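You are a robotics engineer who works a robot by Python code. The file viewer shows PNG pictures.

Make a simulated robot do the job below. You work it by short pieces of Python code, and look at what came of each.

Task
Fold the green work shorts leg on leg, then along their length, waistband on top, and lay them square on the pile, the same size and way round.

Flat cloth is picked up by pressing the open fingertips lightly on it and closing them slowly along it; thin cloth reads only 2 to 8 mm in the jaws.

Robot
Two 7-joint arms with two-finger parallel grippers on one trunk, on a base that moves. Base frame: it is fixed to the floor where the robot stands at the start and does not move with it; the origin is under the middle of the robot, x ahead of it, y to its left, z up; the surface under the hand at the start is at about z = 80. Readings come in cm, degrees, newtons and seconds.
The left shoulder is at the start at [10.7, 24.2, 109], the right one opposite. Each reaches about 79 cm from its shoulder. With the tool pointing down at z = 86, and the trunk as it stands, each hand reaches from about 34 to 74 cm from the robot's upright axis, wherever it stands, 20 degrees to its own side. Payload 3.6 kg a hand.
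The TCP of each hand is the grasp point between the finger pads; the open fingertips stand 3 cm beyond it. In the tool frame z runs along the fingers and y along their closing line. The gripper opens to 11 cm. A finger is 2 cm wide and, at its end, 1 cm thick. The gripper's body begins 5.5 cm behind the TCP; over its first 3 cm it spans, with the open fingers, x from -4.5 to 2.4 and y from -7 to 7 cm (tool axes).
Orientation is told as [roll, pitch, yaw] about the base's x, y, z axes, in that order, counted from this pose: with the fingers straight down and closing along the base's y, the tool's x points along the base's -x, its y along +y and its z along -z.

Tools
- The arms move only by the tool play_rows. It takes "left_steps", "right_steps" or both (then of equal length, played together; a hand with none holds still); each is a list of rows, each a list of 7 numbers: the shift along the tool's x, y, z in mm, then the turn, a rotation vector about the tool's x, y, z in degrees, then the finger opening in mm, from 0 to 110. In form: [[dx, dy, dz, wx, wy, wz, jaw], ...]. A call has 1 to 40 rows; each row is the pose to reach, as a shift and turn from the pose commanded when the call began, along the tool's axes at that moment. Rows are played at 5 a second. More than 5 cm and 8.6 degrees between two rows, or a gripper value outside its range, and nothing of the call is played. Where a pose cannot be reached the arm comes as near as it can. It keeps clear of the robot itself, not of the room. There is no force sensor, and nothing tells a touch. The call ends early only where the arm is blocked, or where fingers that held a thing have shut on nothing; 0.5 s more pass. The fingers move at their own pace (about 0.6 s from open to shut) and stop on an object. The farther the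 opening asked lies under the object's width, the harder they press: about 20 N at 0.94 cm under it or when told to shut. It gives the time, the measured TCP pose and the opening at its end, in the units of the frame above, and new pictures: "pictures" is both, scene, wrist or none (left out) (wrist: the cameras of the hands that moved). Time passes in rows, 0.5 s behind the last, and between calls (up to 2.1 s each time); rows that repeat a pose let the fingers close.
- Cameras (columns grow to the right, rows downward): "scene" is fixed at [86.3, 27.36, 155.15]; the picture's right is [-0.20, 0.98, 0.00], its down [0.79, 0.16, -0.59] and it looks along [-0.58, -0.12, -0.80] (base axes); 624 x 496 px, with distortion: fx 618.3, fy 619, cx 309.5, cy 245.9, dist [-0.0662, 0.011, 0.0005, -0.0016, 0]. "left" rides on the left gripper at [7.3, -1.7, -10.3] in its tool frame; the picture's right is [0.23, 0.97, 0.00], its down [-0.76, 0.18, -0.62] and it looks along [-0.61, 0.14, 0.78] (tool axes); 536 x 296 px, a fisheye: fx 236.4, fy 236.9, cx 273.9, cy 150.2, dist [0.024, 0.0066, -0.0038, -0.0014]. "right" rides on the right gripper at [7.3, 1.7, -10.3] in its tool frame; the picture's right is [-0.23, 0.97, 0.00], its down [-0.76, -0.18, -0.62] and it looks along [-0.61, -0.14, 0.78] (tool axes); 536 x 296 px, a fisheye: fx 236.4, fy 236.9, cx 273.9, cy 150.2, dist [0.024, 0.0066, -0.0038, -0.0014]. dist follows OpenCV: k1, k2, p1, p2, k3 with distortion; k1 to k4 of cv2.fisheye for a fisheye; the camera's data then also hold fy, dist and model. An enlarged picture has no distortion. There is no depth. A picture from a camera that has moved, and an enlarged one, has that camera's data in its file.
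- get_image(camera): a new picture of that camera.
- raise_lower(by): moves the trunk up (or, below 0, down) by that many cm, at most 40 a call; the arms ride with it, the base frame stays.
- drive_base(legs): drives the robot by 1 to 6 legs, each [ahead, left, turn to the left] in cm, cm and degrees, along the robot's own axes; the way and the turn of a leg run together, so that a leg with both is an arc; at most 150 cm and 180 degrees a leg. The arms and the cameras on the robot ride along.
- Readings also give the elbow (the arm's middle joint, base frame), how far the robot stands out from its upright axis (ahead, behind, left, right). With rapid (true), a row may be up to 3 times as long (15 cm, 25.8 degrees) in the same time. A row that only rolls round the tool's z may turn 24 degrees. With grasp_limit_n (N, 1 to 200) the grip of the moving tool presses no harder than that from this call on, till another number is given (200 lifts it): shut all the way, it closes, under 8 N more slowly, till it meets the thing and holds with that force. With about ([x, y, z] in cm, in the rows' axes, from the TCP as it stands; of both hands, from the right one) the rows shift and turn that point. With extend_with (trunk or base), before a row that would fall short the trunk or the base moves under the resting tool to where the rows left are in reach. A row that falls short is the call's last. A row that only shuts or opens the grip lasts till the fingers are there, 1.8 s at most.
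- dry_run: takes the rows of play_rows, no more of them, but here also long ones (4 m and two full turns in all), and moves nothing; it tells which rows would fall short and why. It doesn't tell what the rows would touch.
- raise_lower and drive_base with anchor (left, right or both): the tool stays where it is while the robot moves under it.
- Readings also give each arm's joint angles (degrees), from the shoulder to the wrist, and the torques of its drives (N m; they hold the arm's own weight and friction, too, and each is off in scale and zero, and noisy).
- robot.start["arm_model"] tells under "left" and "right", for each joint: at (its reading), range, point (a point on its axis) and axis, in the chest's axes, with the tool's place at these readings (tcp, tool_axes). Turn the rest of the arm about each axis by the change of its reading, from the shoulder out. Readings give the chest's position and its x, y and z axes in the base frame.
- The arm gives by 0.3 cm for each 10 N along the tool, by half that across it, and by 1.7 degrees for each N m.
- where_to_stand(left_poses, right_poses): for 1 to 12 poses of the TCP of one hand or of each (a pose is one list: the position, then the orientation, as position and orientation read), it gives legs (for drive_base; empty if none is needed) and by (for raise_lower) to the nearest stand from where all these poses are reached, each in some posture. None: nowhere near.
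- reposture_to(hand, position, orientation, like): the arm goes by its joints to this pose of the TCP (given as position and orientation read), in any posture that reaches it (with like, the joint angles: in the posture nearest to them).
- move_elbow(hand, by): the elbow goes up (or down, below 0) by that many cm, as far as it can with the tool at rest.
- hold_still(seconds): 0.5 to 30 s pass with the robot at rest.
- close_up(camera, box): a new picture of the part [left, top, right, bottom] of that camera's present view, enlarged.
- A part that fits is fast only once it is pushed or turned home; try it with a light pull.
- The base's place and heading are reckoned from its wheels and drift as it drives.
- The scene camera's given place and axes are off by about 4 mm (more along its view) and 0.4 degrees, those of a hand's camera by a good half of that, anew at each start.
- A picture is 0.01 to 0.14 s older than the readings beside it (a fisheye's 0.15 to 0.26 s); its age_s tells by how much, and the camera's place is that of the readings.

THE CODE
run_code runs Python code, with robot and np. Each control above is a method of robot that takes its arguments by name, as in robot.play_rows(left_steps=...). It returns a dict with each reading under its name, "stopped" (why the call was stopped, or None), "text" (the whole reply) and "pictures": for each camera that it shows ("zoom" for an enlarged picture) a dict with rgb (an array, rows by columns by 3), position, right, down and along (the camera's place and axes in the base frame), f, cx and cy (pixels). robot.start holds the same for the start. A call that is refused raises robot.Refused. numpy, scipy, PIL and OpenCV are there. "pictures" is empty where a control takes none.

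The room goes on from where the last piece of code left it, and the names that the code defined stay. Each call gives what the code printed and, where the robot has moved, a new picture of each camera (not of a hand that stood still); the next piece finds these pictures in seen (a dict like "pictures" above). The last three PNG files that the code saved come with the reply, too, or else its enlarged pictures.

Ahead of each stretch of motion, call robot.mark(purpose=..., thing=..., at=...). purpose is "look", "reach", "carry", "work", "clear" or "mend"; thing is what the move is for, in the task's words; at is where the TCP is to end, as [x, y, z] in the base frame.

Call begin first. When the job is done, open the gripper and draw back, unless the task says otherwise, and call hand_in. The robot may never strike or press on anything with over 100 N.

Request:
begin()

```text
The code runs in /workdir/runs/start0.
time_s: 0.0
left_position: [33.37, 34.43, 107.78]
left_orientation: [0.4, -0.2, 0.0]
left_opening: 11.0
left_joint angles: [30.6, 134.3, 1.2, 130.5, 163.4, -93.3, 57.2]
left_joint torques: [2.7, 5.09, 3.62, -3.34, 0.01, -0.03, 0.06]
left_elbow: [7.2, 46.51, 130.73]
right_position: [34.66, -0.4, 112.33]
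right_orientation: [0.1, 0.0, 0.0]
right_opening: 11.0
right_joint angles: [137.5, 14.0, -79.9, 106.9, -93.5, 118.6, -122.0]
right_joint torques: [13.13, 2.08, 5.16, -2.65, 0.04, 0.12, -0.05]
right_elbow: [36.2, -28.89, 126.49]
trunk travel left (down, up): [-20.7, 55.6]
robot x, y, heading: [-0.23, 0.15, -0.1]
stands out: [43.0, 28.0, 54.0, 34.0]
chest position: [8.78, 0.02, 109.43]
chest axes: [[0.97, 0.0, -0.2432], [0.0, 1.0, -0.0001], [0.2432, 0.0001, 0.97]]
at 0 s; pictures: scene, right, left
```

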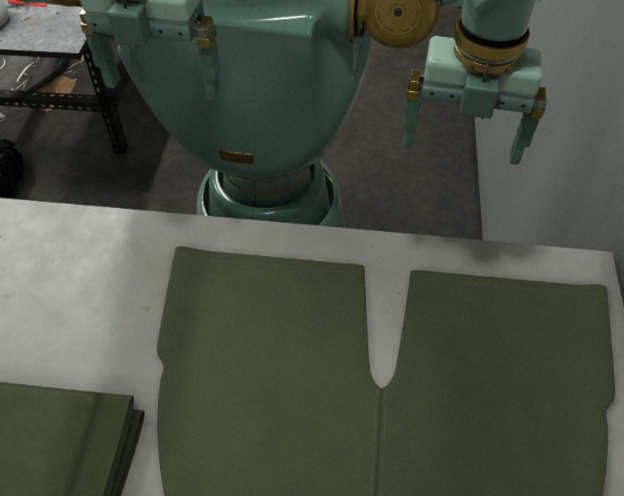

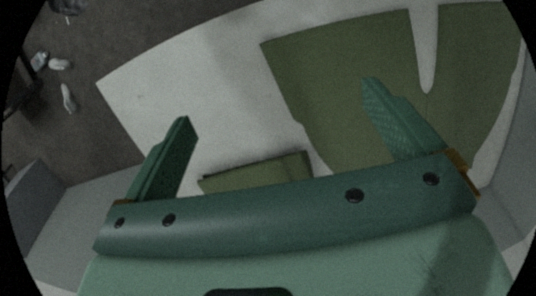

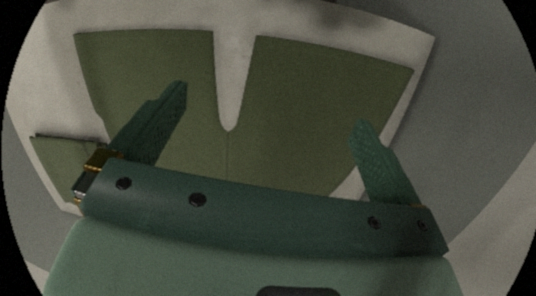

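```python
import numpy as np, cv2
from PIL import Image
S=robot.start
print(S.keys())
for k,v in S['pictures'].items():
    print(k,{a:(b if a!='rgb' else b.shape) for a,b in v.items()})
print(S['arm_model'])
print(S['text'])
for k,v in S['pictures'].items():
    Image.fromarray(v['rgb']).resize((v['rgb'].shape[1]*2,v['rgb'].shape[0]*2),Image.BICUBIC).save(f's_{k}.png')
```

```text
dict_keys(['stopped', 'text', 'time_s', 'left_position', 'left_orientation', 'left_opening', 'left_joint angles', 'left_joint torques', 'left_elbow', 'right_position', 'right_orientation', 'right_opening', 'right_joint angles', 'right_joint torques', 'right_elbow', 'trunk travel left (down, up)', 'robot x, y, heading', 'stands out', 'chest position', 'chest axes', 'pictures', 'arm_model'])
scene {'position': array([ 86.3 ,  27.36, 155.15]), 'right': array([-0.1977,  0.9803,  0.    ]), 'down': array([ 0.7886,  0.159 , -0.5939]), 'along': array([-0.5822, -0.1174, -0.8045]), 'f': 618.3, 'cx': 309.5, 'cy': 245.9, 'fy': 619.0, 'dist': array([-0.0662,  0.011 ,  0.0005, -0.0016,  0.    ]), 'model': 'radial', 'age_s': 0.044, 'rgb': (496, 624, 3)}
right {'position': array([ 27.26,   1.31, 122.63]), 'right': array([0.23  , 0.9732, 0.0016]), 'down': array([ 0.7608, -0.1809,  0.6233]), 'along': array([ 0.6069, -0.1421, -0.782 ]), 'f': 236.4, 'cx': 273.9, 'cy': 150.2, 'fy': 236.9, 'dist': array([ 0.024 ,  0.0066, -0.0038, -0.0014]), 'model': 'fisheye', 'age_s': 0.249, 'rgb': (296, 536, 3)}
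left {'position': array([ 25.94,  32.67, 118.09]), 'right': array([-0.2255,  0.9743,  0.0055]), 'down': array([0.7588, 0.172 , 0.6282]), 'along': array([ 0.611 ,  0.1459, -0.7781]), 'f': 236.4, 'cx': 273.9, 'cy': 150.2, 'fy': 236.9, 'dist': array([ 0.024 ,  0.0066, -0.0038, -0.0014]), 'model': 'fisheye', 'age_s': 0.191, 'rgb': (296, 536, 3)}
{'left': {'at': [30.6, 134.31, 1.25, 130.52, 163.4, -93.25, 57.16], 'range': [[-66.0, 170.0], [-23.0, 147.0], [-147.0, 147.0], [2.0, 144.0], [-164.0, 164.0], [-164.0, 164.0], [-172.0, 172.0]], 'point': [[1.94, 17.35, 0.02], [1.94, 24.15, 0.02], [-1.39, 30.85, 5.65], [-6.68, 46.43, 20.3], [2.25, 43.6, 22.69], [19.47, 34.27, 22.82], [20.83, 34.31, 17.49]], 'axis': [[0.0, -1.0, -0.0001], [0.8605, 0.0, 0.5094], [0.3558, -0.7155, -0.6012], [0.3831, 0.6984, -0.6045], [-0.8792, 0.4765, -0.0067], [-0.8278, -0.4734, 0.3012], [-0.2476, -0.0073, 0.9688]], 'slides': [False, False, False, False, False, False, False], 'tcp': [24.17, 34.41, 4.41], 'tool_axes': [[-0.9689, -0.0003, -0.2476], [-0.0021, 1.0, 0.007], [0.2476, 0.0073, -0.9688]]}, 'right': {'at': [137.52, 13.98, -79.87, 106.89, -93.48, 118.56, -122.05], 'range': [[-66.0, 170.0], [-23.0, 147.0], [-147.0, 147.0], [2.0, 144.0], [-164.0, 164.0], [-164.0, 164.0], [-172.0, 172.0]], 'point': [[1.94, -17.38, 0.01], [1.94, -24.19, 0.01], [8.07, -26.45, 6.71], [22.47, -28.94, 23.21], [22.84, -19.74, 26.13], [19.68, -0.46, 27.58], [21.02, -0.45, 22.24]], 'axis': [[0.0, -1.0, -0.0001], [0.7379, 0.0001, -0.6749], [0.6549, -0.2417, 0.716], [-0.7551, -0.1707, 0.633], [-0.1609, 0.9842, 0.0735], [-0.5902, 0.4612, -0.6626], [0.2432, 0.0022, -0.97]], 'slides': [False, False, False, False, False, False, False], 'tcp': [24.3, -0.42, 9.15], 'tool_axes': [[-0.97, 0.0008, -0.2432], [0.0003, 1.0, 0.0023], [0.2432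, 0.0022, -0.97]]}}
time_s: 0.0
left_position: [33.37, 34.43, 107.78]
left_orientation: [0.4, -0.2, 0.0]
left_opening: 11.0
left_joint angles: [30.6, 134.3, 1.2, 130.5, 163.4, -93.3, 57.2]
left_joint torques: [2.7, 5.09, 3.62, -3.34, 0.01, -0.03, 0.06]
left_elbow: [7.2, 46.51, 130.73]
right_position: [34.66, -0.4, 112.33]
right_orientation: [0.1, 0.0, 0.0]
right_opening: 11.0
right_joint angles: [137.5, 14.0, -79.9, 106.9, -93.5, 118.6, -122.0]
right_joint torques: [13.13, 2.08, 5.16, -2.65, 0.04, 0.12, -0.05]
right_elbow: [36.2, -28.89, 126.49]
trunk travel left (down, up): [-20.7, 55.6]
robot x, y, heading: [-0.23, 0.15, -0.1]
stands out: [43.0, 28.0, 54.0, 34.0]
chest position: [8.78, 0.02, 109.43]
chest axes: [[0.97, 0.0, -0.2432], [0.0, 1.0, -0.0001], [0.2432, 0.0001, 0.97]]
at 0 s; pictures: s_scene.png, s_right.png, s_left.png
```

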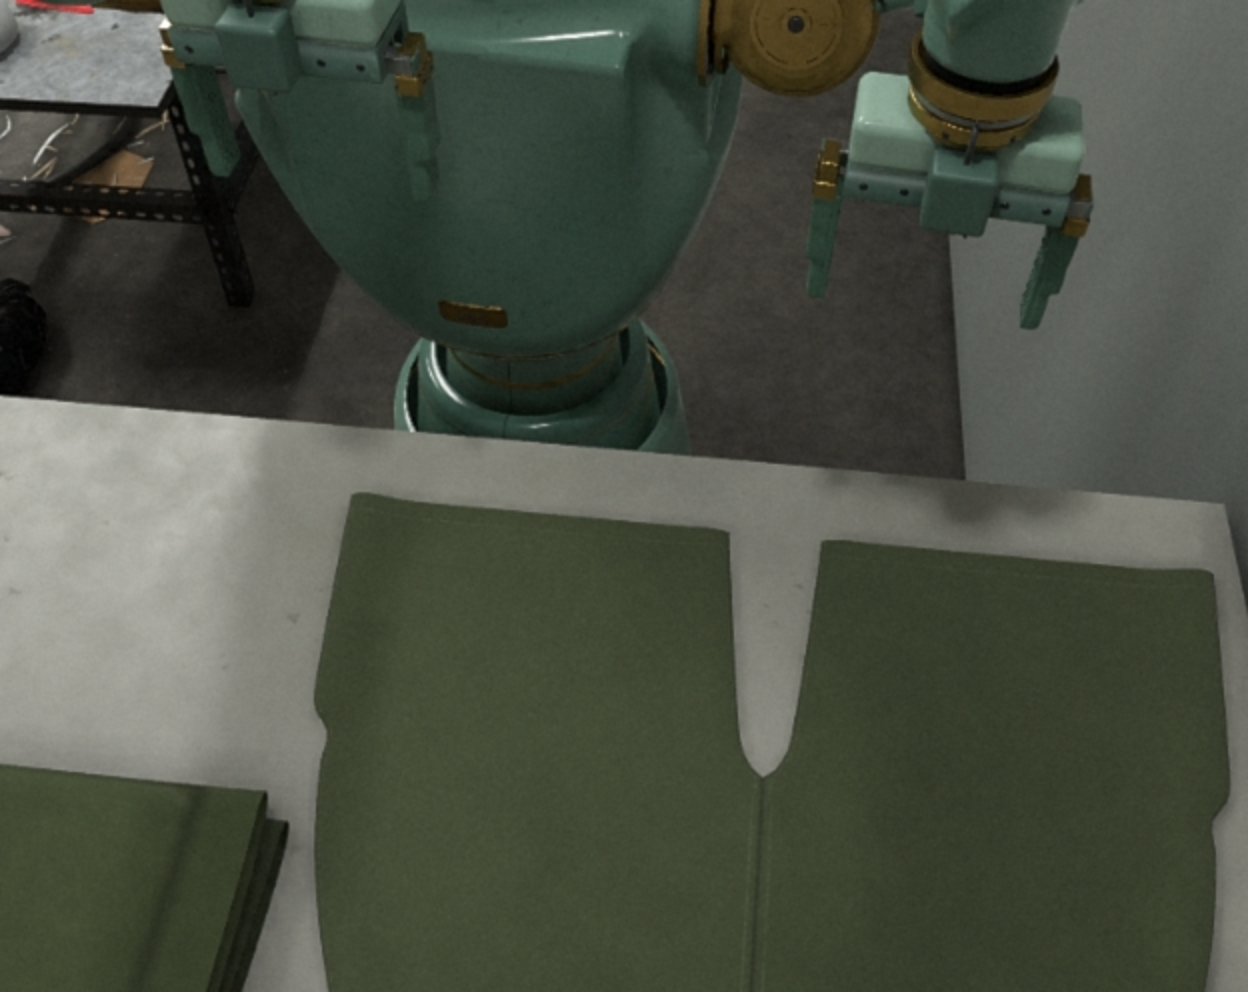

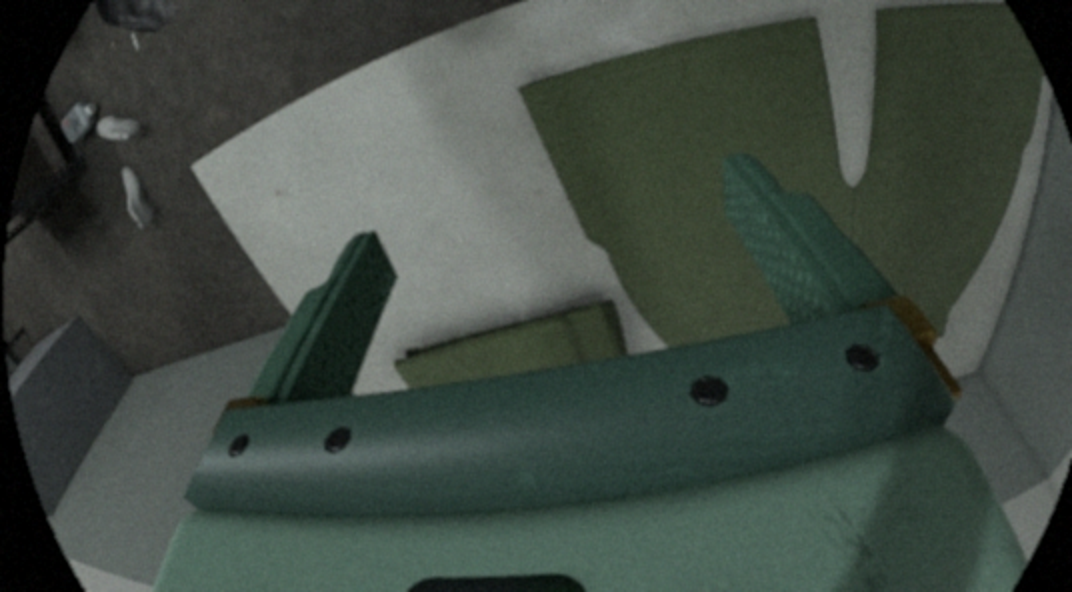

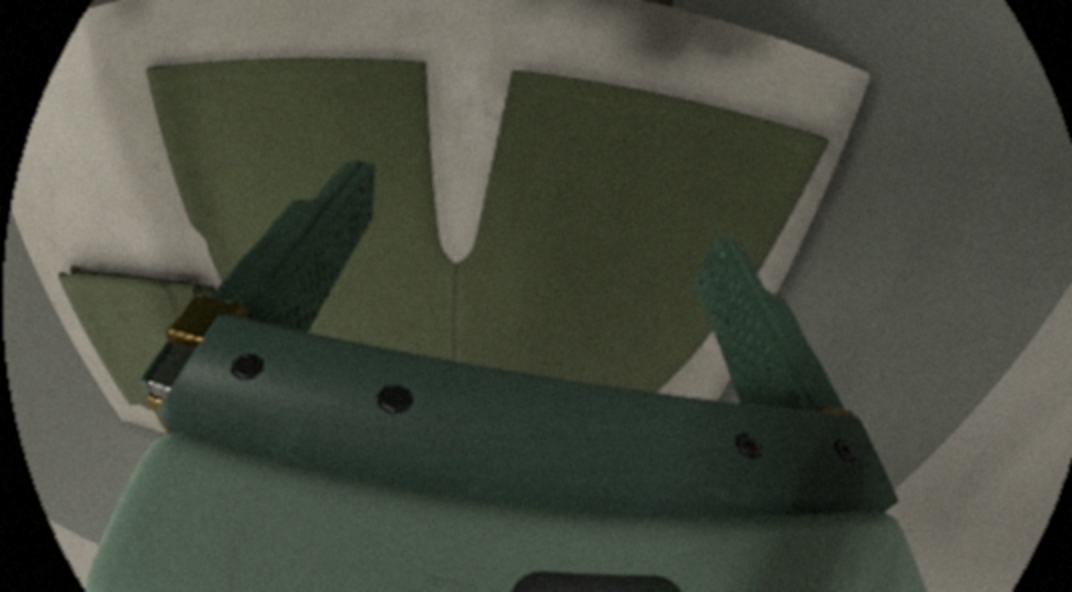

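```python
from scipy.spatial.transform import Rotation as Rot
def camR(c): return np.array([c['right'],c['down'],c['along']],float)
def project(c,P):
    P=np.asarray(P,float); sh=P.shape[:-1]
    q=(P.reshape(-1,3)-c['position'])@camR(c).T
    fy=c.get('fy',c['f']); m=c.get('model'); d=c.get('dist')
    if m=='fisheye':
        r=np.hypot(q[:,0],q[:,1]); th=np.arctan2(r,q[:,2])
        td=th*(1+d[0]*th**2+d[1]*th**4+d[2]*th**6+d[3]*th**8)
        x=q[:,0]/np.maximum(r,1e-9)*td; y=q[:,1]/np.maximum(r,1e-9)*td
        bad=th>1.35
    else:
        x=q[:,0]/q[:,2]; y=q[:,1]/q[:,2]; bad=q[:,2]<=0
        if d is not None and m:
            r2=x*x+y*y; k=1+d[0]*r2+d[1]*r2**2+d[4]*r2**3
            x,y=x*k+2*d[2]*x*y+d[3]*(r2+2*x*x), y*k+d[2]*(r2+2*y*y)+2*d[3]*x*y
    u=np.stack([x*c['f']+c['cx'],y*fy+c['cy']],-1); u[bad]=-1000
    return u.reshape(sh+(2,))
def ray(c,uv):
    uv=np.array(uv,float).reshape(-1,1,2)
    K=np.array([[c['f'],0,c['cx']],[0,c.get('fy',c['f']),c['cy']],[0,0,1]])
    m=c.get('model')
    if m=='fisheye':
        p=(uv[:,0]-K[:2,2])/np.diag(K)[:2]; td=np.hypot(*p.T); th=td.copy(); d=c['dist']
        for i in range(20): th=td/(1+d[0]*th**2+d[1]*th**4+d[2]*th**6+d[3]*th**8)
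        q=np.c_[p/np.maximum(td,1e-9)[:,None]*np.sin(th)[:,None],np.cos(th)]
    elif m and c.get('dist') is not None:
        p=cv2.undistortPoints(uv,K,np.array(c['dist']))[:,0]; q=np.c_[p,np.ones(len(p))]
    else:
        p=(uv[:,0]-K[:2,2])/np.diag(K)[:2]; q=np.c_[p,np.ones(len(p))]
    v=q@camR(c); return v/np.linalg.norm(v,axis=1)[:,None]
def unproj(c,uv,z=80):
    v=ray(c,uv); t=(z-c['position'][2])/v[:,2]
    return c['position']+v*t[:,None]
def tri(obs):
    A=np.zeros((3,3)); b=np.zeros(3); L=[]
    for c,uv in obs:
        v=ray(c,uv)[0]; M=np.eye(3)-np.outer(v,v); A+=M; b+=M@c['position']; L.append((M,c['position']))
    p=np.linalg.solve(A,b); return p,[round(float(np.linalg.norm(M@(p-o))),2) for M,o in L]
def ortho(c,z=80,xr=(20,110),yr=(-50,70),s=9,grid=True,name=None,gain=1.3):
    # up = +x, left = +y
    xs=np.arange(xr[1],xr[0],-1/s); ys=np.arange(yr[1],yr[0],-1/s)
    X,Y=np.meshgrid(xs,ys,indexing='ij')
    u=project(c,np.stack([X,Y,np.full_like(X,z)],-1)).astype(np.float32)
    im=cv2.remap(c['rgb'],u[...,0],u[...,1],cv2.INTER_CUBIC)
    im=np.clip(im.astype(float)*gain,0,255).astype(np.uint8)
    if grid:
        ov=im.copy()
        for x in range(int(np.ceil(xr[0]/10)*10),int(xr[1])+1,10):
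            r=int(round((xr[1]-x)*s)); cv2.line(ov,(0,r),(im.shape[1],r),(255,255,0),1); cv2.putText(im,str(x),(2,r-2),0,0.45,(255,60,60),1); cv2.putText(ov,str(x),(2,r-2),0,0.45,(255,60,60),1)
        for y in range(int(np.ceil(yr[0]/10)*10),int(yr[1])+1,10):
            r=int(round((yr[1]-y)*s)); cv2.line(ov,(r,0),(r,im.shape[0]),(255,255,0),1); cv2.putText(im,str(y),(r+2,12),0,0.45,(255,60,60),1); cv2.putText(ov,str(y),(r+2,12),0,0.45,(255,60,60),1)
        im=cv2.addWeighted(im,0.75,ov,0.25,0)
    if name: Image.fromarray(im).save(name)
    return im
P0=S['pictures']
for k in P0: ortho(P0[k],name=f'o_{k}.png')
sc,lc,rc=P0['scene'],P0['left'],P0['right']
h=lambda a,b:((a+.5)/2-.5,(b+.5)/2-.5)
print(tri([(sc,h(352,493)),(lc,h(148,68)),(rc,h(519,89))]))
print(tri([(sc,h(729,531)),(lc,h(426,62)),(rc,h(817,17))]))
print(tri([(sc,h(821,541)),(lc,h(512,70)),(rc,h(877,10))]))
print(tri([(sc,h(763,777)),(lc,h(457,263)),(rc,h(853,187))]))
print(tri([(sc,h(1213,571)),(lc,h(828,139))]))
print('table',tri([(sc,h(1224,504)),(lc,h(869,73))]))
print('pile',tri([(sc,h(266,792)),(rc,h(603,305))]))
```

```text
(array([36.34786853, -3.27721785, 80.39237502]), [0.09, 0.25, 0.19])
(array([34.00822111, 24.99826721, 80.31898416]), [0.04, 0.29, 0.29])
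(array([33.48181968, 31.82048574, 80.33570746]), [0.08, 0.26, 0.33])
(array([52.64259606, 30.01299108, 80.28342775]), [0.03, 0.27, 0.28])
(array([31.33162549, 59.83429841, 81.25696812]), [0.12, 0.12])
table (array([24.19271608, 61.64340421, 80.31705789]), [0.09, 0.09])
pile (array([60.68685133, -0.33976591, 82.12689104]), [0.06, 0.06])
at 0 s; pictures: o_scene.png, o_right.png, o_left.png
```

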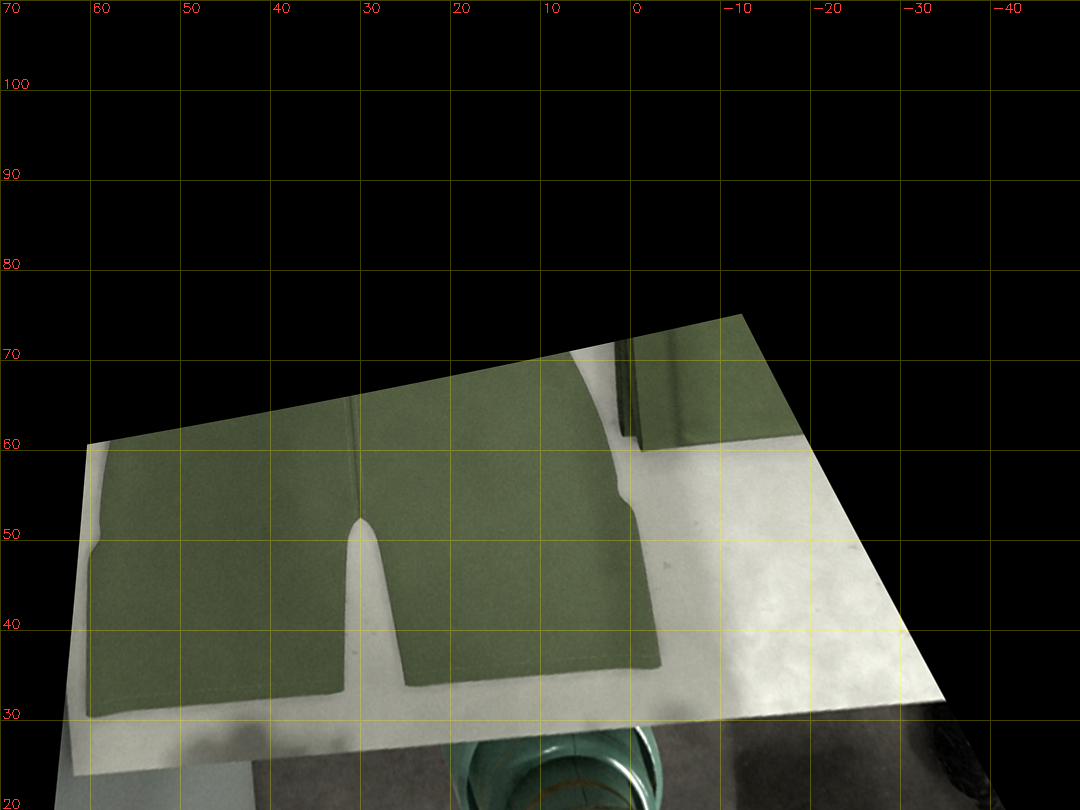

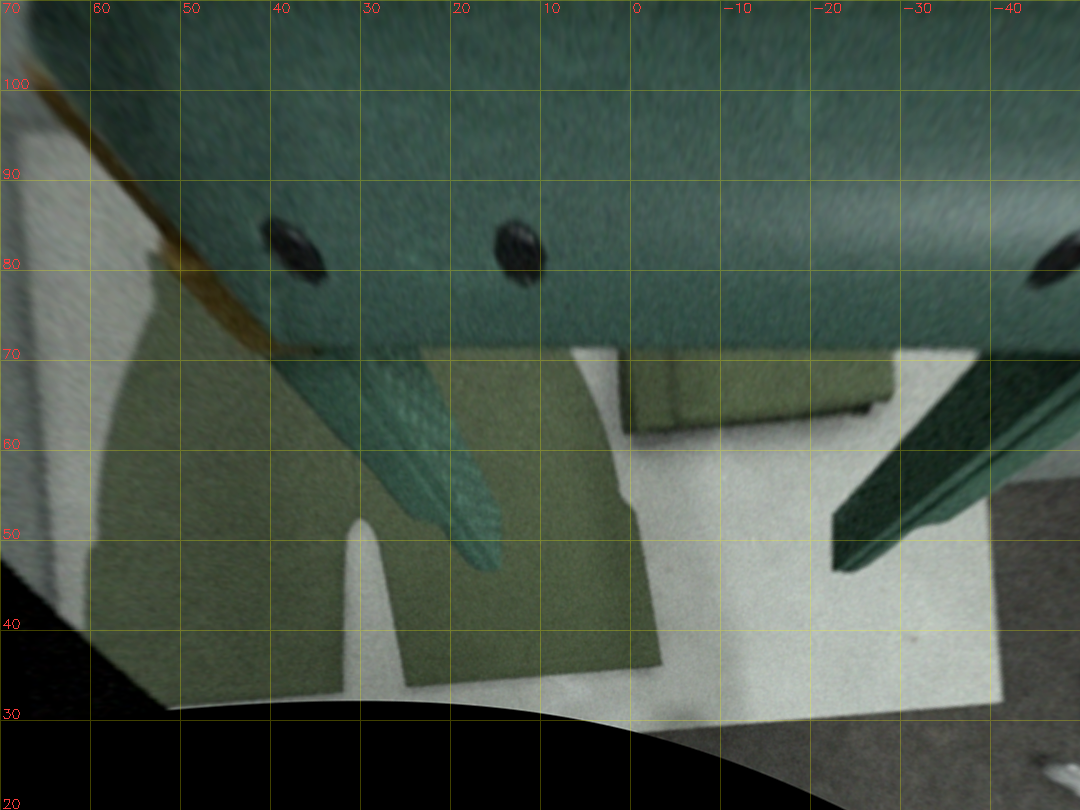

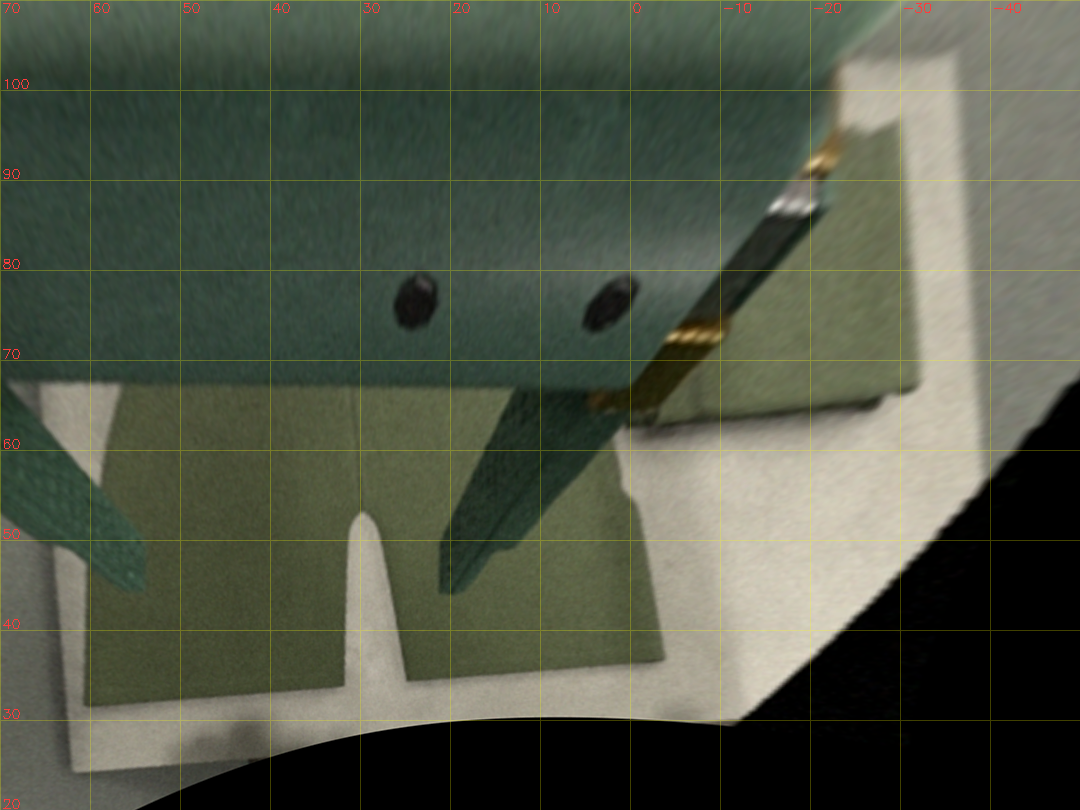

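```python
print('wall',unproj(sc,[h(948,235),h(965,478)],0))
def zoom(cam,box,name=None,gain=1.0):
    r=robot.close_up(camera=cam,box=box); c=r['pictures']['zoom']
    if name: Image.fromarray(np.clip(c['rgb'].astype(float)*gain,0,255).astype(np.uint8)).save(name)
    return c
z1=zoom('scene',[0,360,180,496],'z1.png',1.8)
z2=zoom('right',[180,120,340,200],'z2.png',1.8)
z3=zoom('left',[10,110,130,230],'z3.png',1.8)
print({a:(b if a!='rgb' else b.shape) for a,b in z1.items()})
```

```text
wall [[-96.37086902  52.94128194   0.        ]
 [-39.55845208  57.79174207   0.        ]]
{'position': array([ 86.3 ,  27.36, 155.15]), 'right': array([-0.1977,  0.9803,  0.    ]), 'down': array([ 0.7886,  0.159 , -0.5939]), 'along': array([-0.5822, -0.1174, -0.8045]), 'f': 2064.5, 'cx': 1057.9, 'cy': -367.6, 'age_s': 0.044, 'rgb': (497, 624, 3)}
at 0 s; pictures: z1.png, z2.png, z3.png
```

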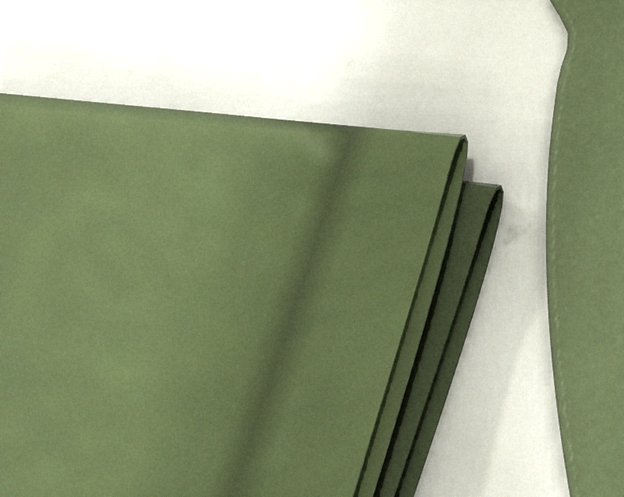

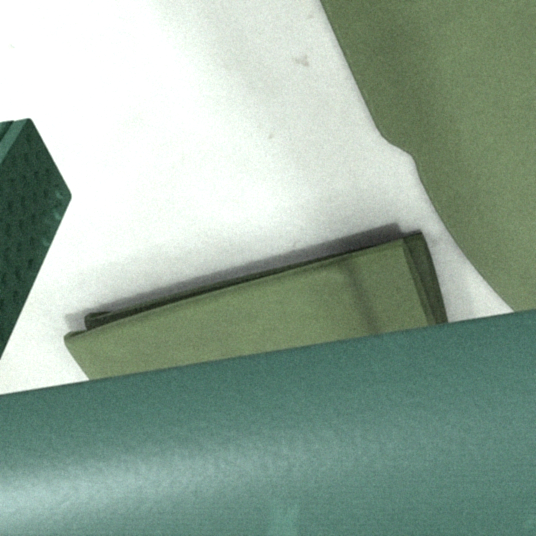

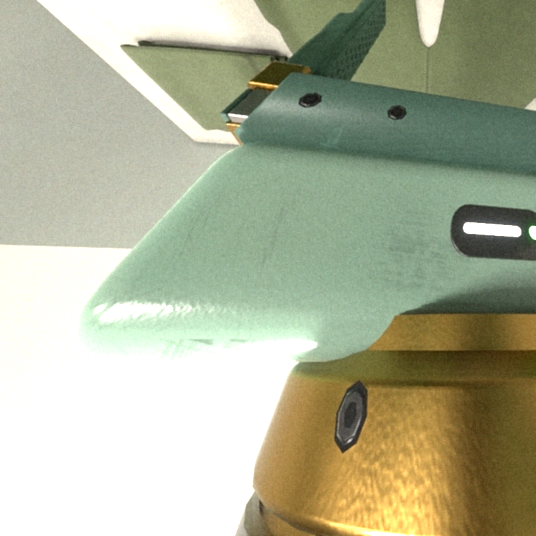

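```python
z4=zoom('scene',[70,380,170,460],'z1.png',2.2)
z5=zoom('scene',[60,420,160,496],'z2.png',2.2)
z6=zoom('left',[24,122,114,212],'z3.png',1.6)
```

```text
at 0 s; pictures: z1.png, z2.png, z3.png
```

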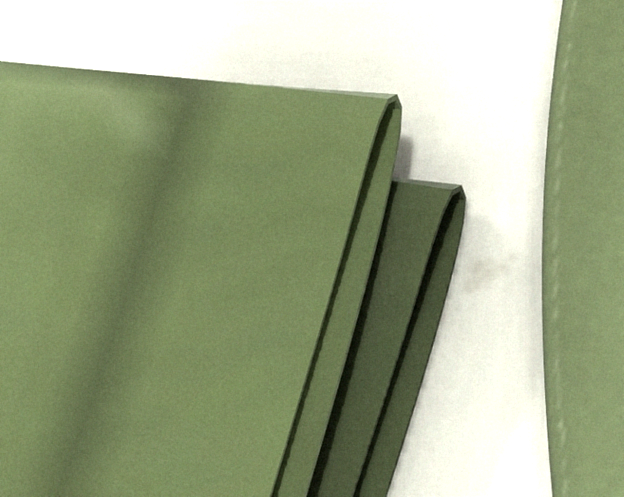

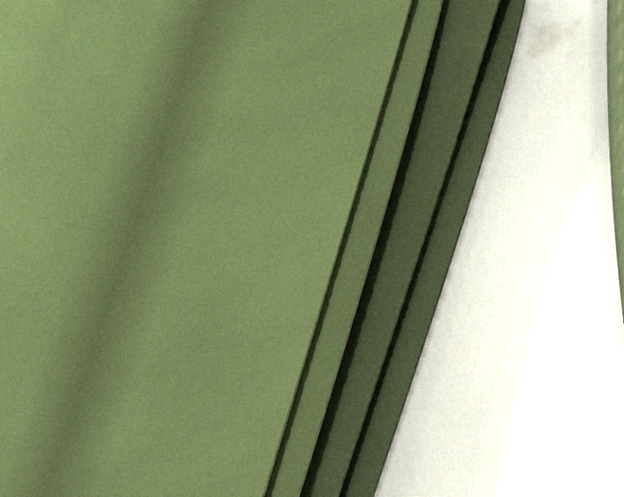

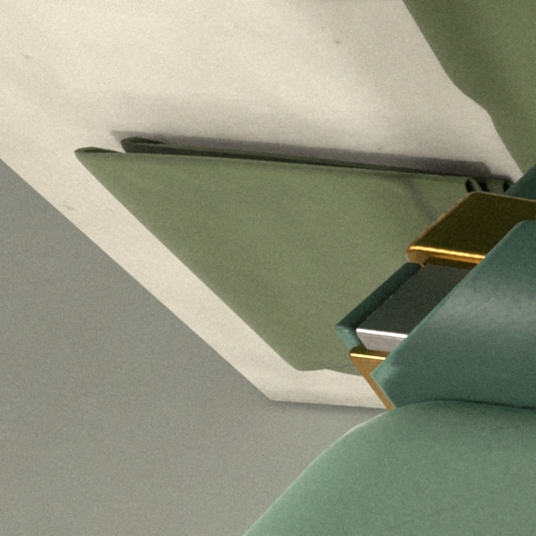

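```python
def on_plane(c,uv,n,d):
    v=ray(c,uv); n=np.array(n,float); t=(d-c['position']@n)/(v@n); return c['position']+v*t[:,None]
print('belly plate',on_plane(sc,[h(473,315)],[0,1,0],0.15))
print('chest top',on_plane(sc,[h(440,40)],[0,1,0],0.15))
for z in (0,20,40,50,60,70,80,90): print(z,(project(sc,[[0,0,z],[0,14,z],[14,0,z]])*2).round().tolist())
ortho(rc,z=0,xr=(-60,160),yr=(-220,40),s=4,name='o_floor.png',gain=2)
ortho(z6,z=82.5,xr=(50,105),yr=(-40,15),s=14,name='o_pile.png')
z7=zoom('right',[420,60,536,200],'z3.png',1.6)
```

```text
belly plate [[15.03205917  0.15       78.86157206]]
chest top [[ 14.40971214   0.15       105.31978157]]
0 [[551.0, 629.0], [647.0, 646.0], [528.0, 715.0]]
20 [[545.0, 552.0], [650.0, 570.0], [518.0, 644.0]]
40 [[536.0, 458.0], [653.0, 476.0], [507.0, 555.0]]
50 [[532.0, 403.0], [655.0, 422.0], [500.0, 502.0]]
60 [[526.0, 341.0], [657.0, 360.0], [492.0, 442.0]]
70 [[520.0, 271.0], [660.0, 290.0], [483.0, 375.0]]
80 [[513.0, 191.0], [662.0, 211.0], [473.0, 296.0]]
90 [[506.0, 100.0], [666.0, 120.0], [461.0, 206.0]]
at 0 s; pictures: o_floor.png, o_pile.png, z3.png
```

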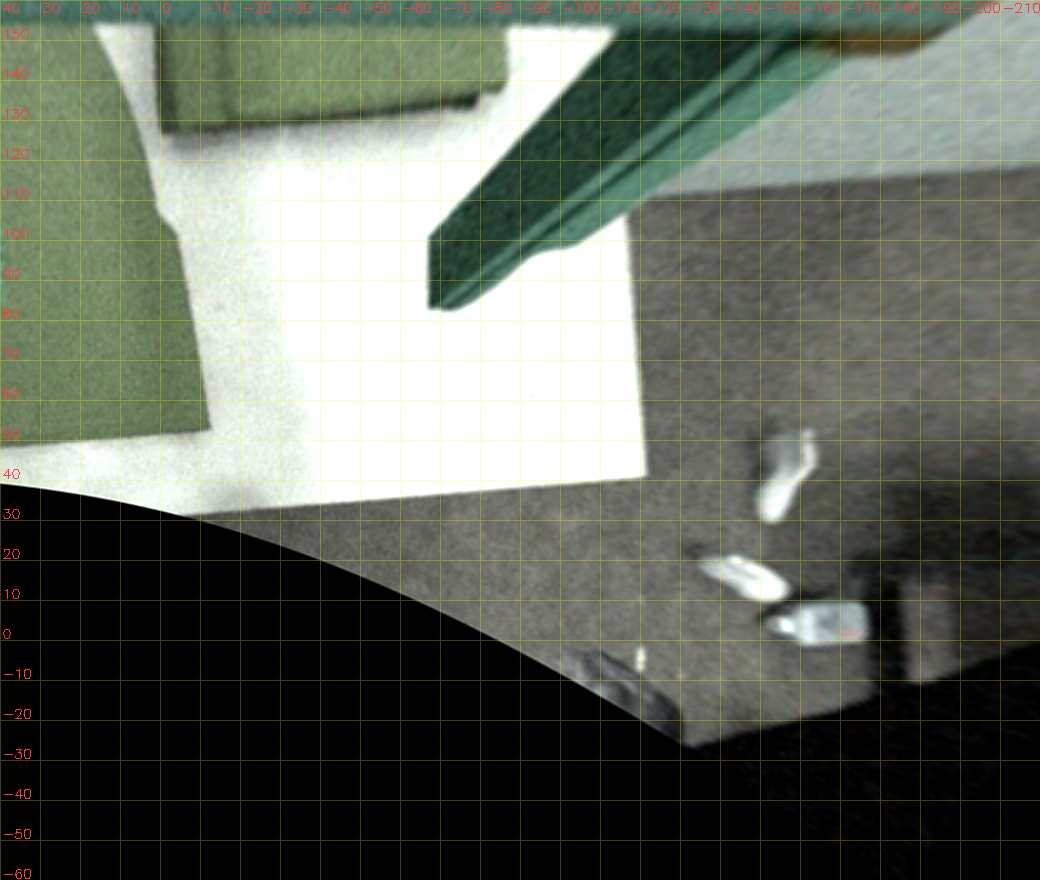

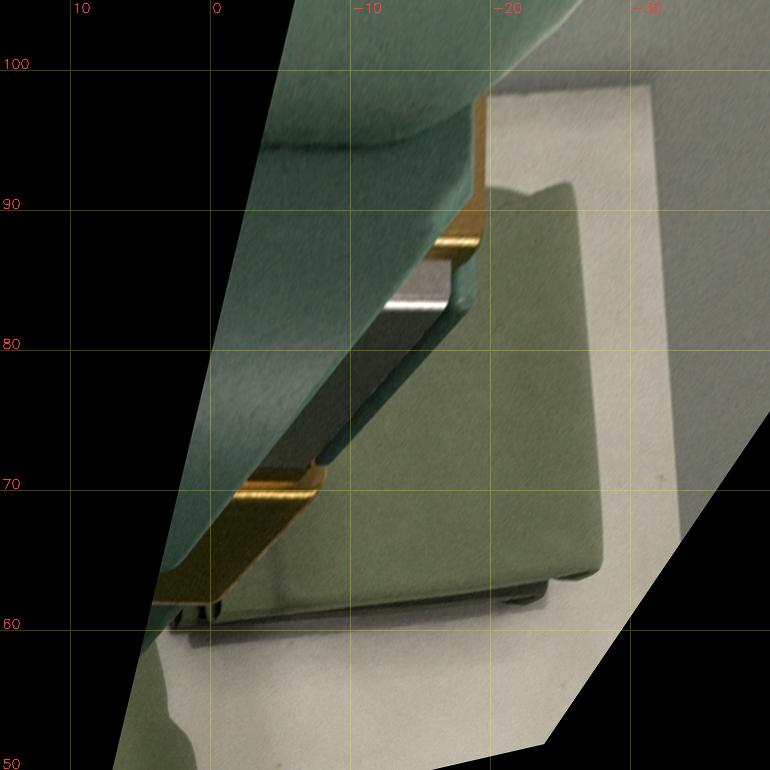

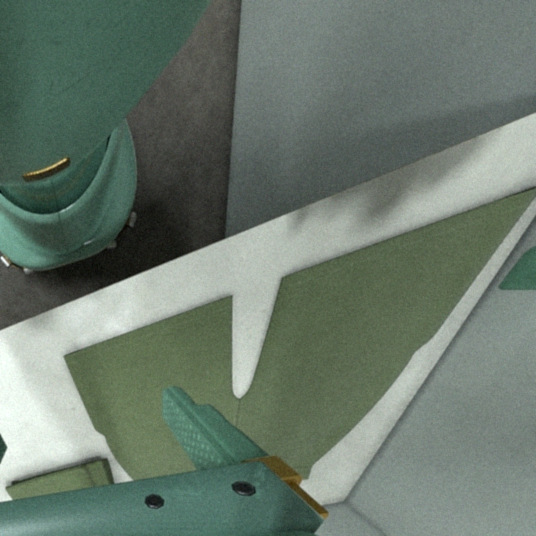

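```python
print({a:(b if a!='rgb' else b.shape) for a,b in z7.items()})
ortho(z7,z=0,xr=(-60,60),yr=(-50,80),s=6,name='z1.png',gain=2)
ortho(z7,z=80.3,xr=(20,100),yr=(-10,75),s=10,name='z2.png',gain=1.5)
z8=zoom('left',[0,0,200,100],'z3.png',1.6)
```

```text
{'position': array([ 27.26,   1.31, 122.63]), 'right': array([0.23  , 0.9732, 0.0016]), 'down': array([ 0.7608, -0.1809,  0.6233]), 'along': array([ 0.6069, -0.1421, -0.782 ]), 'f': 213.7, 'cx': 77.4, 'cy': 458.2, 'age_s': 0.249, 'rgb': (536, 536, 3)}
at 0 s; pictures: z1.png, z2.png, z3.png
```

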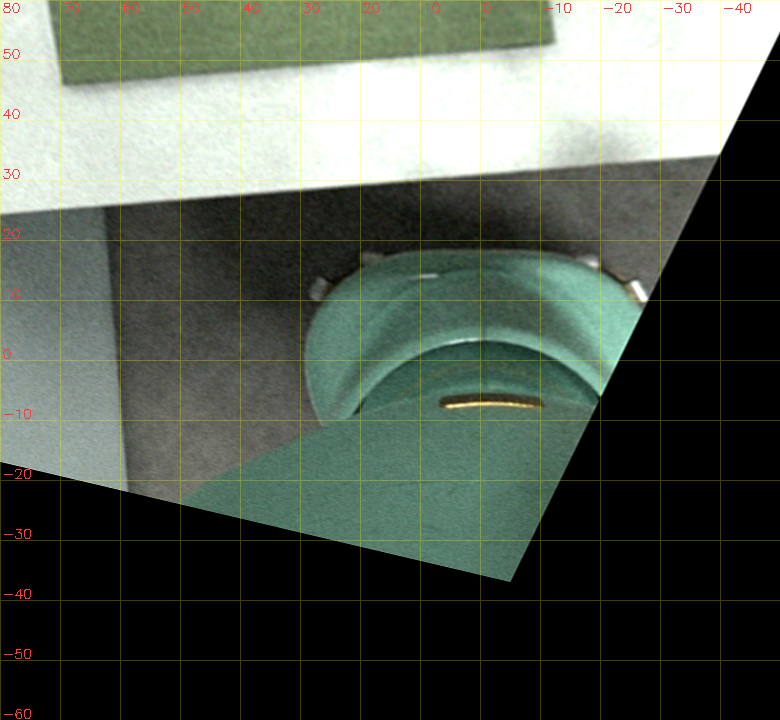

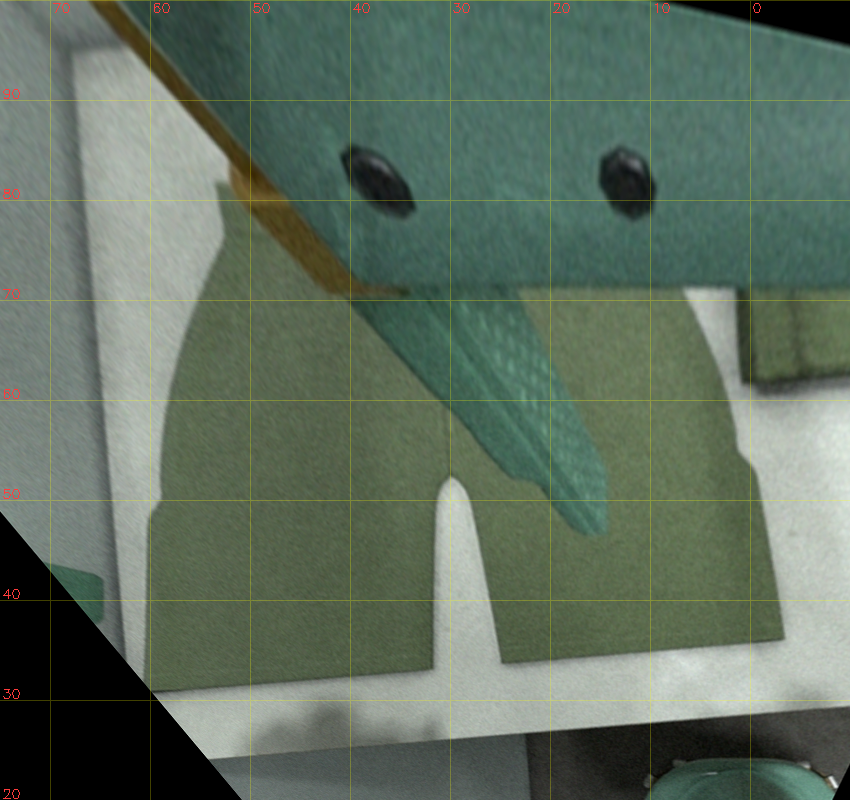

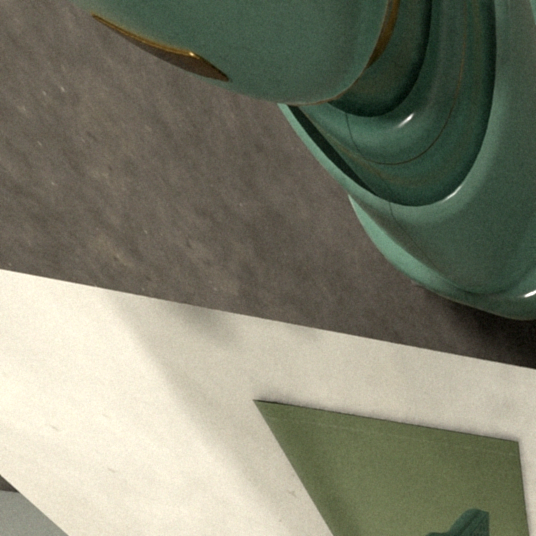

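```python
from scipy.optimize import least_squares
AM=S['arm_model']
R0=np.array([[-1,0,0],[0,1,0],[0,0,-1.]])
def Rtool(rpy): return Rot.from_euler('xyz',rpy,degrees=True).as_matrix()@R0
def rpy_of(R): return Rot.from_matrix(R@R0.T).as_euler('xyz',degrees=True)
def rv(a,t):
    K=np.array([[0,-a[2],a[1]],[a[2],0,-a[0]],[-a[1],a[0],0]]); return np.eye(3)+np.sin(t)*K+(1-np.cos(t))*K@K
MOD={s:dict(at=np.array(AM[s]['at']),pt=np.array(AM[s]['point']),ax=np.array([np.array(a)/np.linalg.norm(a) for a in AM[s]['axis']]),tcp=np.array(AM[s]['tcp']),Rt=np.array(AM[s]['tool_axes']).T,rg=np.array(AM[s]['range'])) for s in ('left','right')}
def fk(s,q,ch):
    m=MOD[s]; R=ch[1].copy(); t=ch[0].copy(); pts=[]
    for i in range(7):
        pts.append(R@m['pt'][i]+t)
        Ri=rv(m['ax'][i],np.radians(q[i]-m['at'][i])); t=t+R@(m['pt'][i]-Ri@m['pt'][i]); R=R@Ri
    return R@m['tcp']+t,R@m['Rt'],np.array(pts)
def chest_of(r): return (np.array(r['chest position'],float),np.array(r['chest axes'],float).T)
CH0=chest_of(S)
def chest_at(x,y,hd,dz=0,ch=CH0,b=(-0.23,0.15,-0.1)):
    Rz=rv([0,0,1],np.radians(hd-b[2])); return (Rz@(ch[0]-[b[0],b[1],0])+[x,y,dz],Rz@ch[1])
for s in MOD:
    p,R,pts=fk(s,S[s+'_joint angles'],CH0); print(s,p,rpy_of(R),pts.round(1).tolist())
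def ik(s,p,R,ch,q0,w=0.003,extra=None):
    m=MOD[s]; q0=np.clip(q0,m['rg'][:,0]+2.01,m['rg'][:,1]-2.01)
    def f(q):
        a,b,pts=fk(s,q,ch); e=[a-p,Rot.from_matrix(b@R.T).as_rotvec()*25,w*(q-q0)]
        if extra: e.append(extra(pts))
        return np.concatenate(e)
    r=least_squares(f,q0,bounds=(m['rg'][:,0]+2,m['rg'][:,1]-2),max_nfev=60)
    a,b,pts=fk(s,r.x,ch)
    return r.x,np.linalg.norm(a-p),np.degrees(np.linalg.norm(Rot.from_matrix(b@R.T).as_rotvec())),pts
TH=np.radians(4.87); U=np.array([np.cos(TH),np.sin(TH),0]); V=np.array([-np.sin(TH),np.cos(TH),0]); O=np.array([33.75,28.4,0])
def W(u,v,z): return O+u*U+v*V+[0,0,z]
def uv(p): p=np.asarray(p,float); return np.stack([(p-O)@U,(p-O)@V,p[...,2]],-1)
print(uv(unproj(sc,[h(352,493),h(729,531),h(821,541),h(1213,571),h(763,777),h(1224,504),h(315,705),h(326,735),h(1228,795),h(1213,825),h(329,990),h(1204,990),h(757,990)],80.3)).round(1))
print('wall',uv(unproj(sc,[h(948,235),h(965,478)],0)))
print('base',uv([0,0,0]))
for a in (dict(left_poses=[list(W(47,18,83))+[0,-20,5]],right_poses=[list(W(3,28.5,83))+[0,0,5]]),dict(right_poses=[list(W(47,18,83))+[0,-20,5]],left_poses=[list(W(3,28.5,83))+[0,0,5]])):
    print(robot.where_to_stand(**a)['text'])
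```

```text
left [ 33.29184314  34.45859222 107.81583247] [ 0.4249255  -0.21543361  0.07743346] [[10.7, 17.4, 109.0], [10.7, 24.2, 109.0], [8.8, 30.9, 115.2], [7.2, 46.5, 130.7], [16.5, 43.6, 130.9], [33.2, 34.3, 126.8], [33.2, 34.4, 121.3]]
right [ 34.58834664  -0.42242208 112.37596657] [ 0.07353301  0.02437272 -0.14352306] [[10.7, -17.4, 109.0], [10.7, -24.2, 109.0], [18.2, -26.4, 114.0], [36.2, -28.9, 126.5], [37.3, -19.7, 129.2], [34.6, -0.4, 131.4], [34.6, -0.4, 125.9]]
[[ -0.3 -31.8  80.3]
 [ -0.   -3.4  80.3]
 [  0.1   3.4  80.3]
 [ -0.5  32.1  80.3]
 [ 19.    0.   80.3]
 [ -6.8  34.   80.3]
 [ 17.3 -30.   80.3]
 [ 19.3 -28.8  80.3]
 [ 17.1  30.3  80.3]
 [ 19.3  28.9  80.3]
 [ 35.3 -24.6  80.3]
 [ 29.8  26.8  80.3]
 [ 32.4   0.3  80.3]]
wall [[-127.56767988   35.49932568    0.        ]
 [ -70.54858145   35.50917209    0.        ]]
base [-36.039183   -25.43225881   0.        ]
legs: None
by: None
legs: [[7.5, 30.0, 0.0], [0.0, 0.0, 60.0]]
by: 0.0
at 0 s; pictures: scene
```

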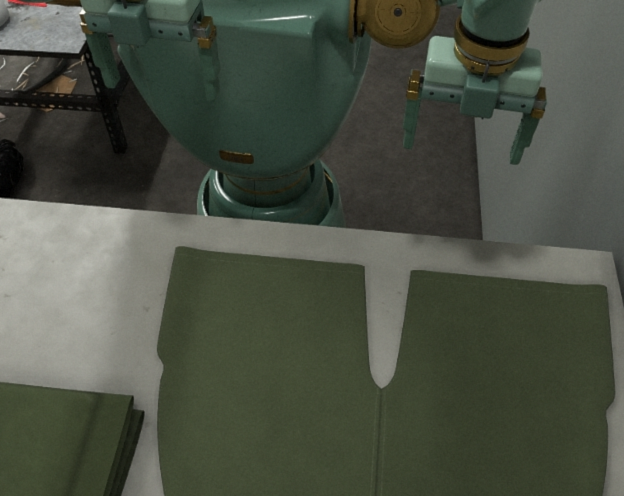

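```python
from scipy.spatial.transform import Slerp
RT=rv([0,0,1],TH)
def RW(roll=0,pitch=0,yaw=0):
    # table frame: first yaw, then pitch about v, then roll about u. roll>0: fingers point to +v ; pitch<0: fingers point to +u
    return RT@rv([1,0,0],np.radians(roll))@rv([0,1,0],np.radians(pitch))@rv([0,0,1],np.radians(yaw))@R0
def pose_of(r,s): return (np.array(r[s+'_position'],float),Rtool(r[s+'_orientation']))
CMD={s:pose_of(S,s) for s in ('left','right')}
JAW={'left':110.,'right':110.}
LAST=S
def rows_from(s,path,start=None):
    p0,Rr=start or CMD[s]
    return [[*map(float,(Rr.T@(p-p0))*10),*map(float,Rot.from_matrix(Rr.T@R).as_rotvec(degrees=True)),float(j)] for p,R,j in path]
def stand_xy(u,v,hd): p=W(u,v,0); return (p[0],p[1],hd+np.degrees(TH))
def to_now(st,p,R):
    b=LAST['robot x, y, heading']; Rz=rv([0,0,1],np.radians(b[2]-st[2]))
    return Rz@(p-[st[0],st[1],0])+[b[0],b[1],0],Rz@R
def tip(p,R): return p-3*R[:,2]   # TCP for a given fingertip point
st=stand_xy(-36,-5,55)
Rn=RW(0,0,0); Rf=RW(0,-25,0)
pn=tip(W(3,28,80.3),Rn); pf=tip(W(47,18.5,80.3),Rf)
a=to_now(st,pn,Rn); b=to_now(st,pf,Rf)
print(a[0],rpy_of(a[1]),b[0],rpy_of(b[1]))
r=robot.dry_run(left_steps=rows_from('left',[(a[0],a[1],60)]),right_steps=rows_from('right',[(b[0],b[1],60)]))
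print(r.keys()); print(r['text'])
```

```text
[ 49.14870097 -12.95510934  83.3       ] [  0.    0.  -55.1] [ 65.8062787  -53.43734419  83.01892336] [-3.18055468e-15 -2.50000000e+01 -5.51000000e+01]
dict_keys(['stopped', 'text', 'left hand would fall short', 'pictures'])
left hand would fall short: row 1 (row 1: joint 1, 2 at its end (1 is at the shoulder); short by 27.1 cm and 27.0 degrees; another posture of the arm reaches the last pose; with extend_with the robot looks for a place from which the rows are in reach)
at 0 s; pictures: scene
```

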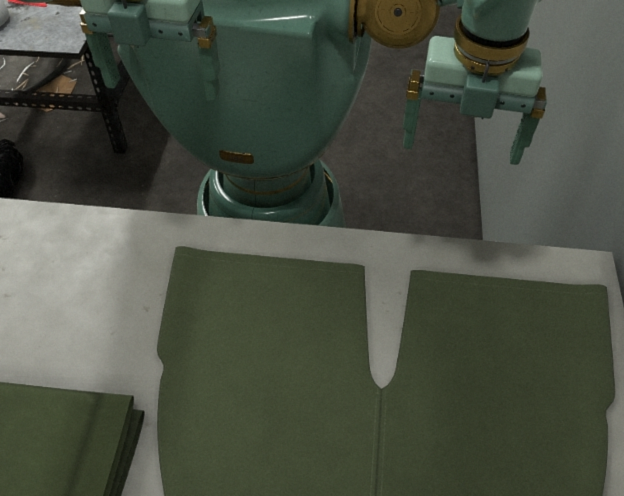

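```python
import time
rng=np.random.default_rng(0)
def margin(s,q): rg=MOD[s]['rg']; return np.minimum(q-rg[:,0],rg[:,1]-q)
def sols(s,p,R,ch,n=30):
    out=[]; rg=MOD[s]['rg']
    for i in range(n):
        q,ep,er,pts=ik(s,p,R,ch,rng.uniform(rg[:,0],rg[:,1]),w=0.0003)
        if ep<0.15 and er<0.5: out.append((q,pts))
    return out
t0=time.time()
def show(s,p,R,st,n=24):
    ch=chest_at(*st); o=sols(s,p,R,ch,n); o.sort(key=lambda a:-margin(s,a[0]).min())
    for q,pts in o[:10]: print('  ',q.round().astype(int).tolist(),'m',margin(s,q).min().round(),'elbow uv',uv(pts[3]).round())
st=stand_xy(-36,-5,55)
print('L grasp'); show('left',pn,Rn,st)
print('R grasp'); show('right',pf,Rf,st)
st2=stand_xy(-36,-55,50)
Rn2=RW(50,0,0); Rf2=RW(50,-25,0)
print('L end'); show('left',tip(W(3,-29,81.5),Rn2),Rn2,st2)
print('R end'); show('right',tip(W(47,-19,81.5),Rf2),Rf2,st2)
print(time.time()-t0)
```

```text
L grasp
   [93, -13, -88, 64, 113, -108, 57] m 10.0 elbow uv [-25.  36. 103.]
   [84, -14, -76, 64, 106, -121, 61] m 9.0 elbow uv [-25.  35. 100.]
   [83, -14, -74, 64, -160, 123, 156] m 4.0 elbow uv [-25.  35.  99.]
   [70, -20, -55, 64, 94, -142, 65] m 3.0 elbow uv [-25.  31.  95.]
   [69, -21, -53, 64, 92, -145, 65] m 2.0 elbow uv [-25.  30.  94.]
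   [69, -21, -53, 64, 157, 145, 130] m 2.0 elbow uv [-25.  30.  94.]
   [69, -21, -53, 64, 157, 145, 130] m 2.0 elbow uv [-25.  30.  94.]
   [96, -13, -93, 64, -129, 104, 170] m 2.0 elbow uv [-25.  36. 105.]
R grasp
   [66, 32, -12, 54, 46, -106, 76] m 52.0 elbow uv [16. -0. 95.]
   [73, 43, -40, 54, 66, -99, 85] m 52.0 elbow uv [19. -3. 98.]
   [73, 43, -42, 54, 67, -98, 85] m 52.0 elbow uv [19. -4. 99.]
   [76, 45, -49, 54, 71, -96, 86] m 52.0 elbow uv [ 19.  -4. 100.]
   [84, 49, -69, 54, 80, -89, 88] m 52.0 elbow uv [ 20.  -5. 102.]
   [109, 47, -121, 54, 104, -68, 88] m 26.0 elbow uv [ 21.  -3. 109.]
   [110, 46, -126, 54, 106, -66, 87] m 21.0 elbow uv [ 21.  -3. 110.]
   [88, 49, -76, 54, -147, 86, -142] m 17.0 elbow uv [ 21.  -5. 103.]
   [113, 45, -131, 54, -106, 64, -128] m 16.0 elbow uv [ 21.  -2. 111.]
   [83, 0, 66, 54, 94, 84, 163] m 9.0 elbow uv [ 9. 13. 99.]
L end
R end
   [90, 41, -94, 46, -85, 22, -126] m 44.0 elbow uv [ 20. -55. 103.]
   [90, 41, -95, 46, -84, 22, -126] m 44.0 elbow uv [ 20. -55. 103.]
   [69, 33, -32, 46, 71, -46, 64] m 44.0 elbow uv [ 17. -54.  95.]
   [69, 32, -32, 46, 71, -46, 64] m 44.0 elbow uv [ 17. -54.  95.]
   [77, 39, -60, 46, 85, -35, 68] m 44.0 elbow uv [ 18. -55.  98.]
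   [84, 41, -79, 46, 96, -27, 68] m 44.0 elbow uv [ 19. -56. 101.]
   [78, 40, -64, 46, -110, 34, -129] m 43.0 elbow uv [ 19. -55.  99.]
   [96, 40, -110, 46, -65, 16, -131] m 37.0 elbow uv [ 20. -54. 105.]
   [100, 39, -121, 46, -47, 13, -140] m 26.0 elbow uv [ 20. -54. 106.]
   [104, 3, 132, 46, -41, -49, -12] m 15.0 elbow uv [ 12. -41. 107.]
4.280567169189453
at 0 s; pictures: none, as the robot has not moved
```

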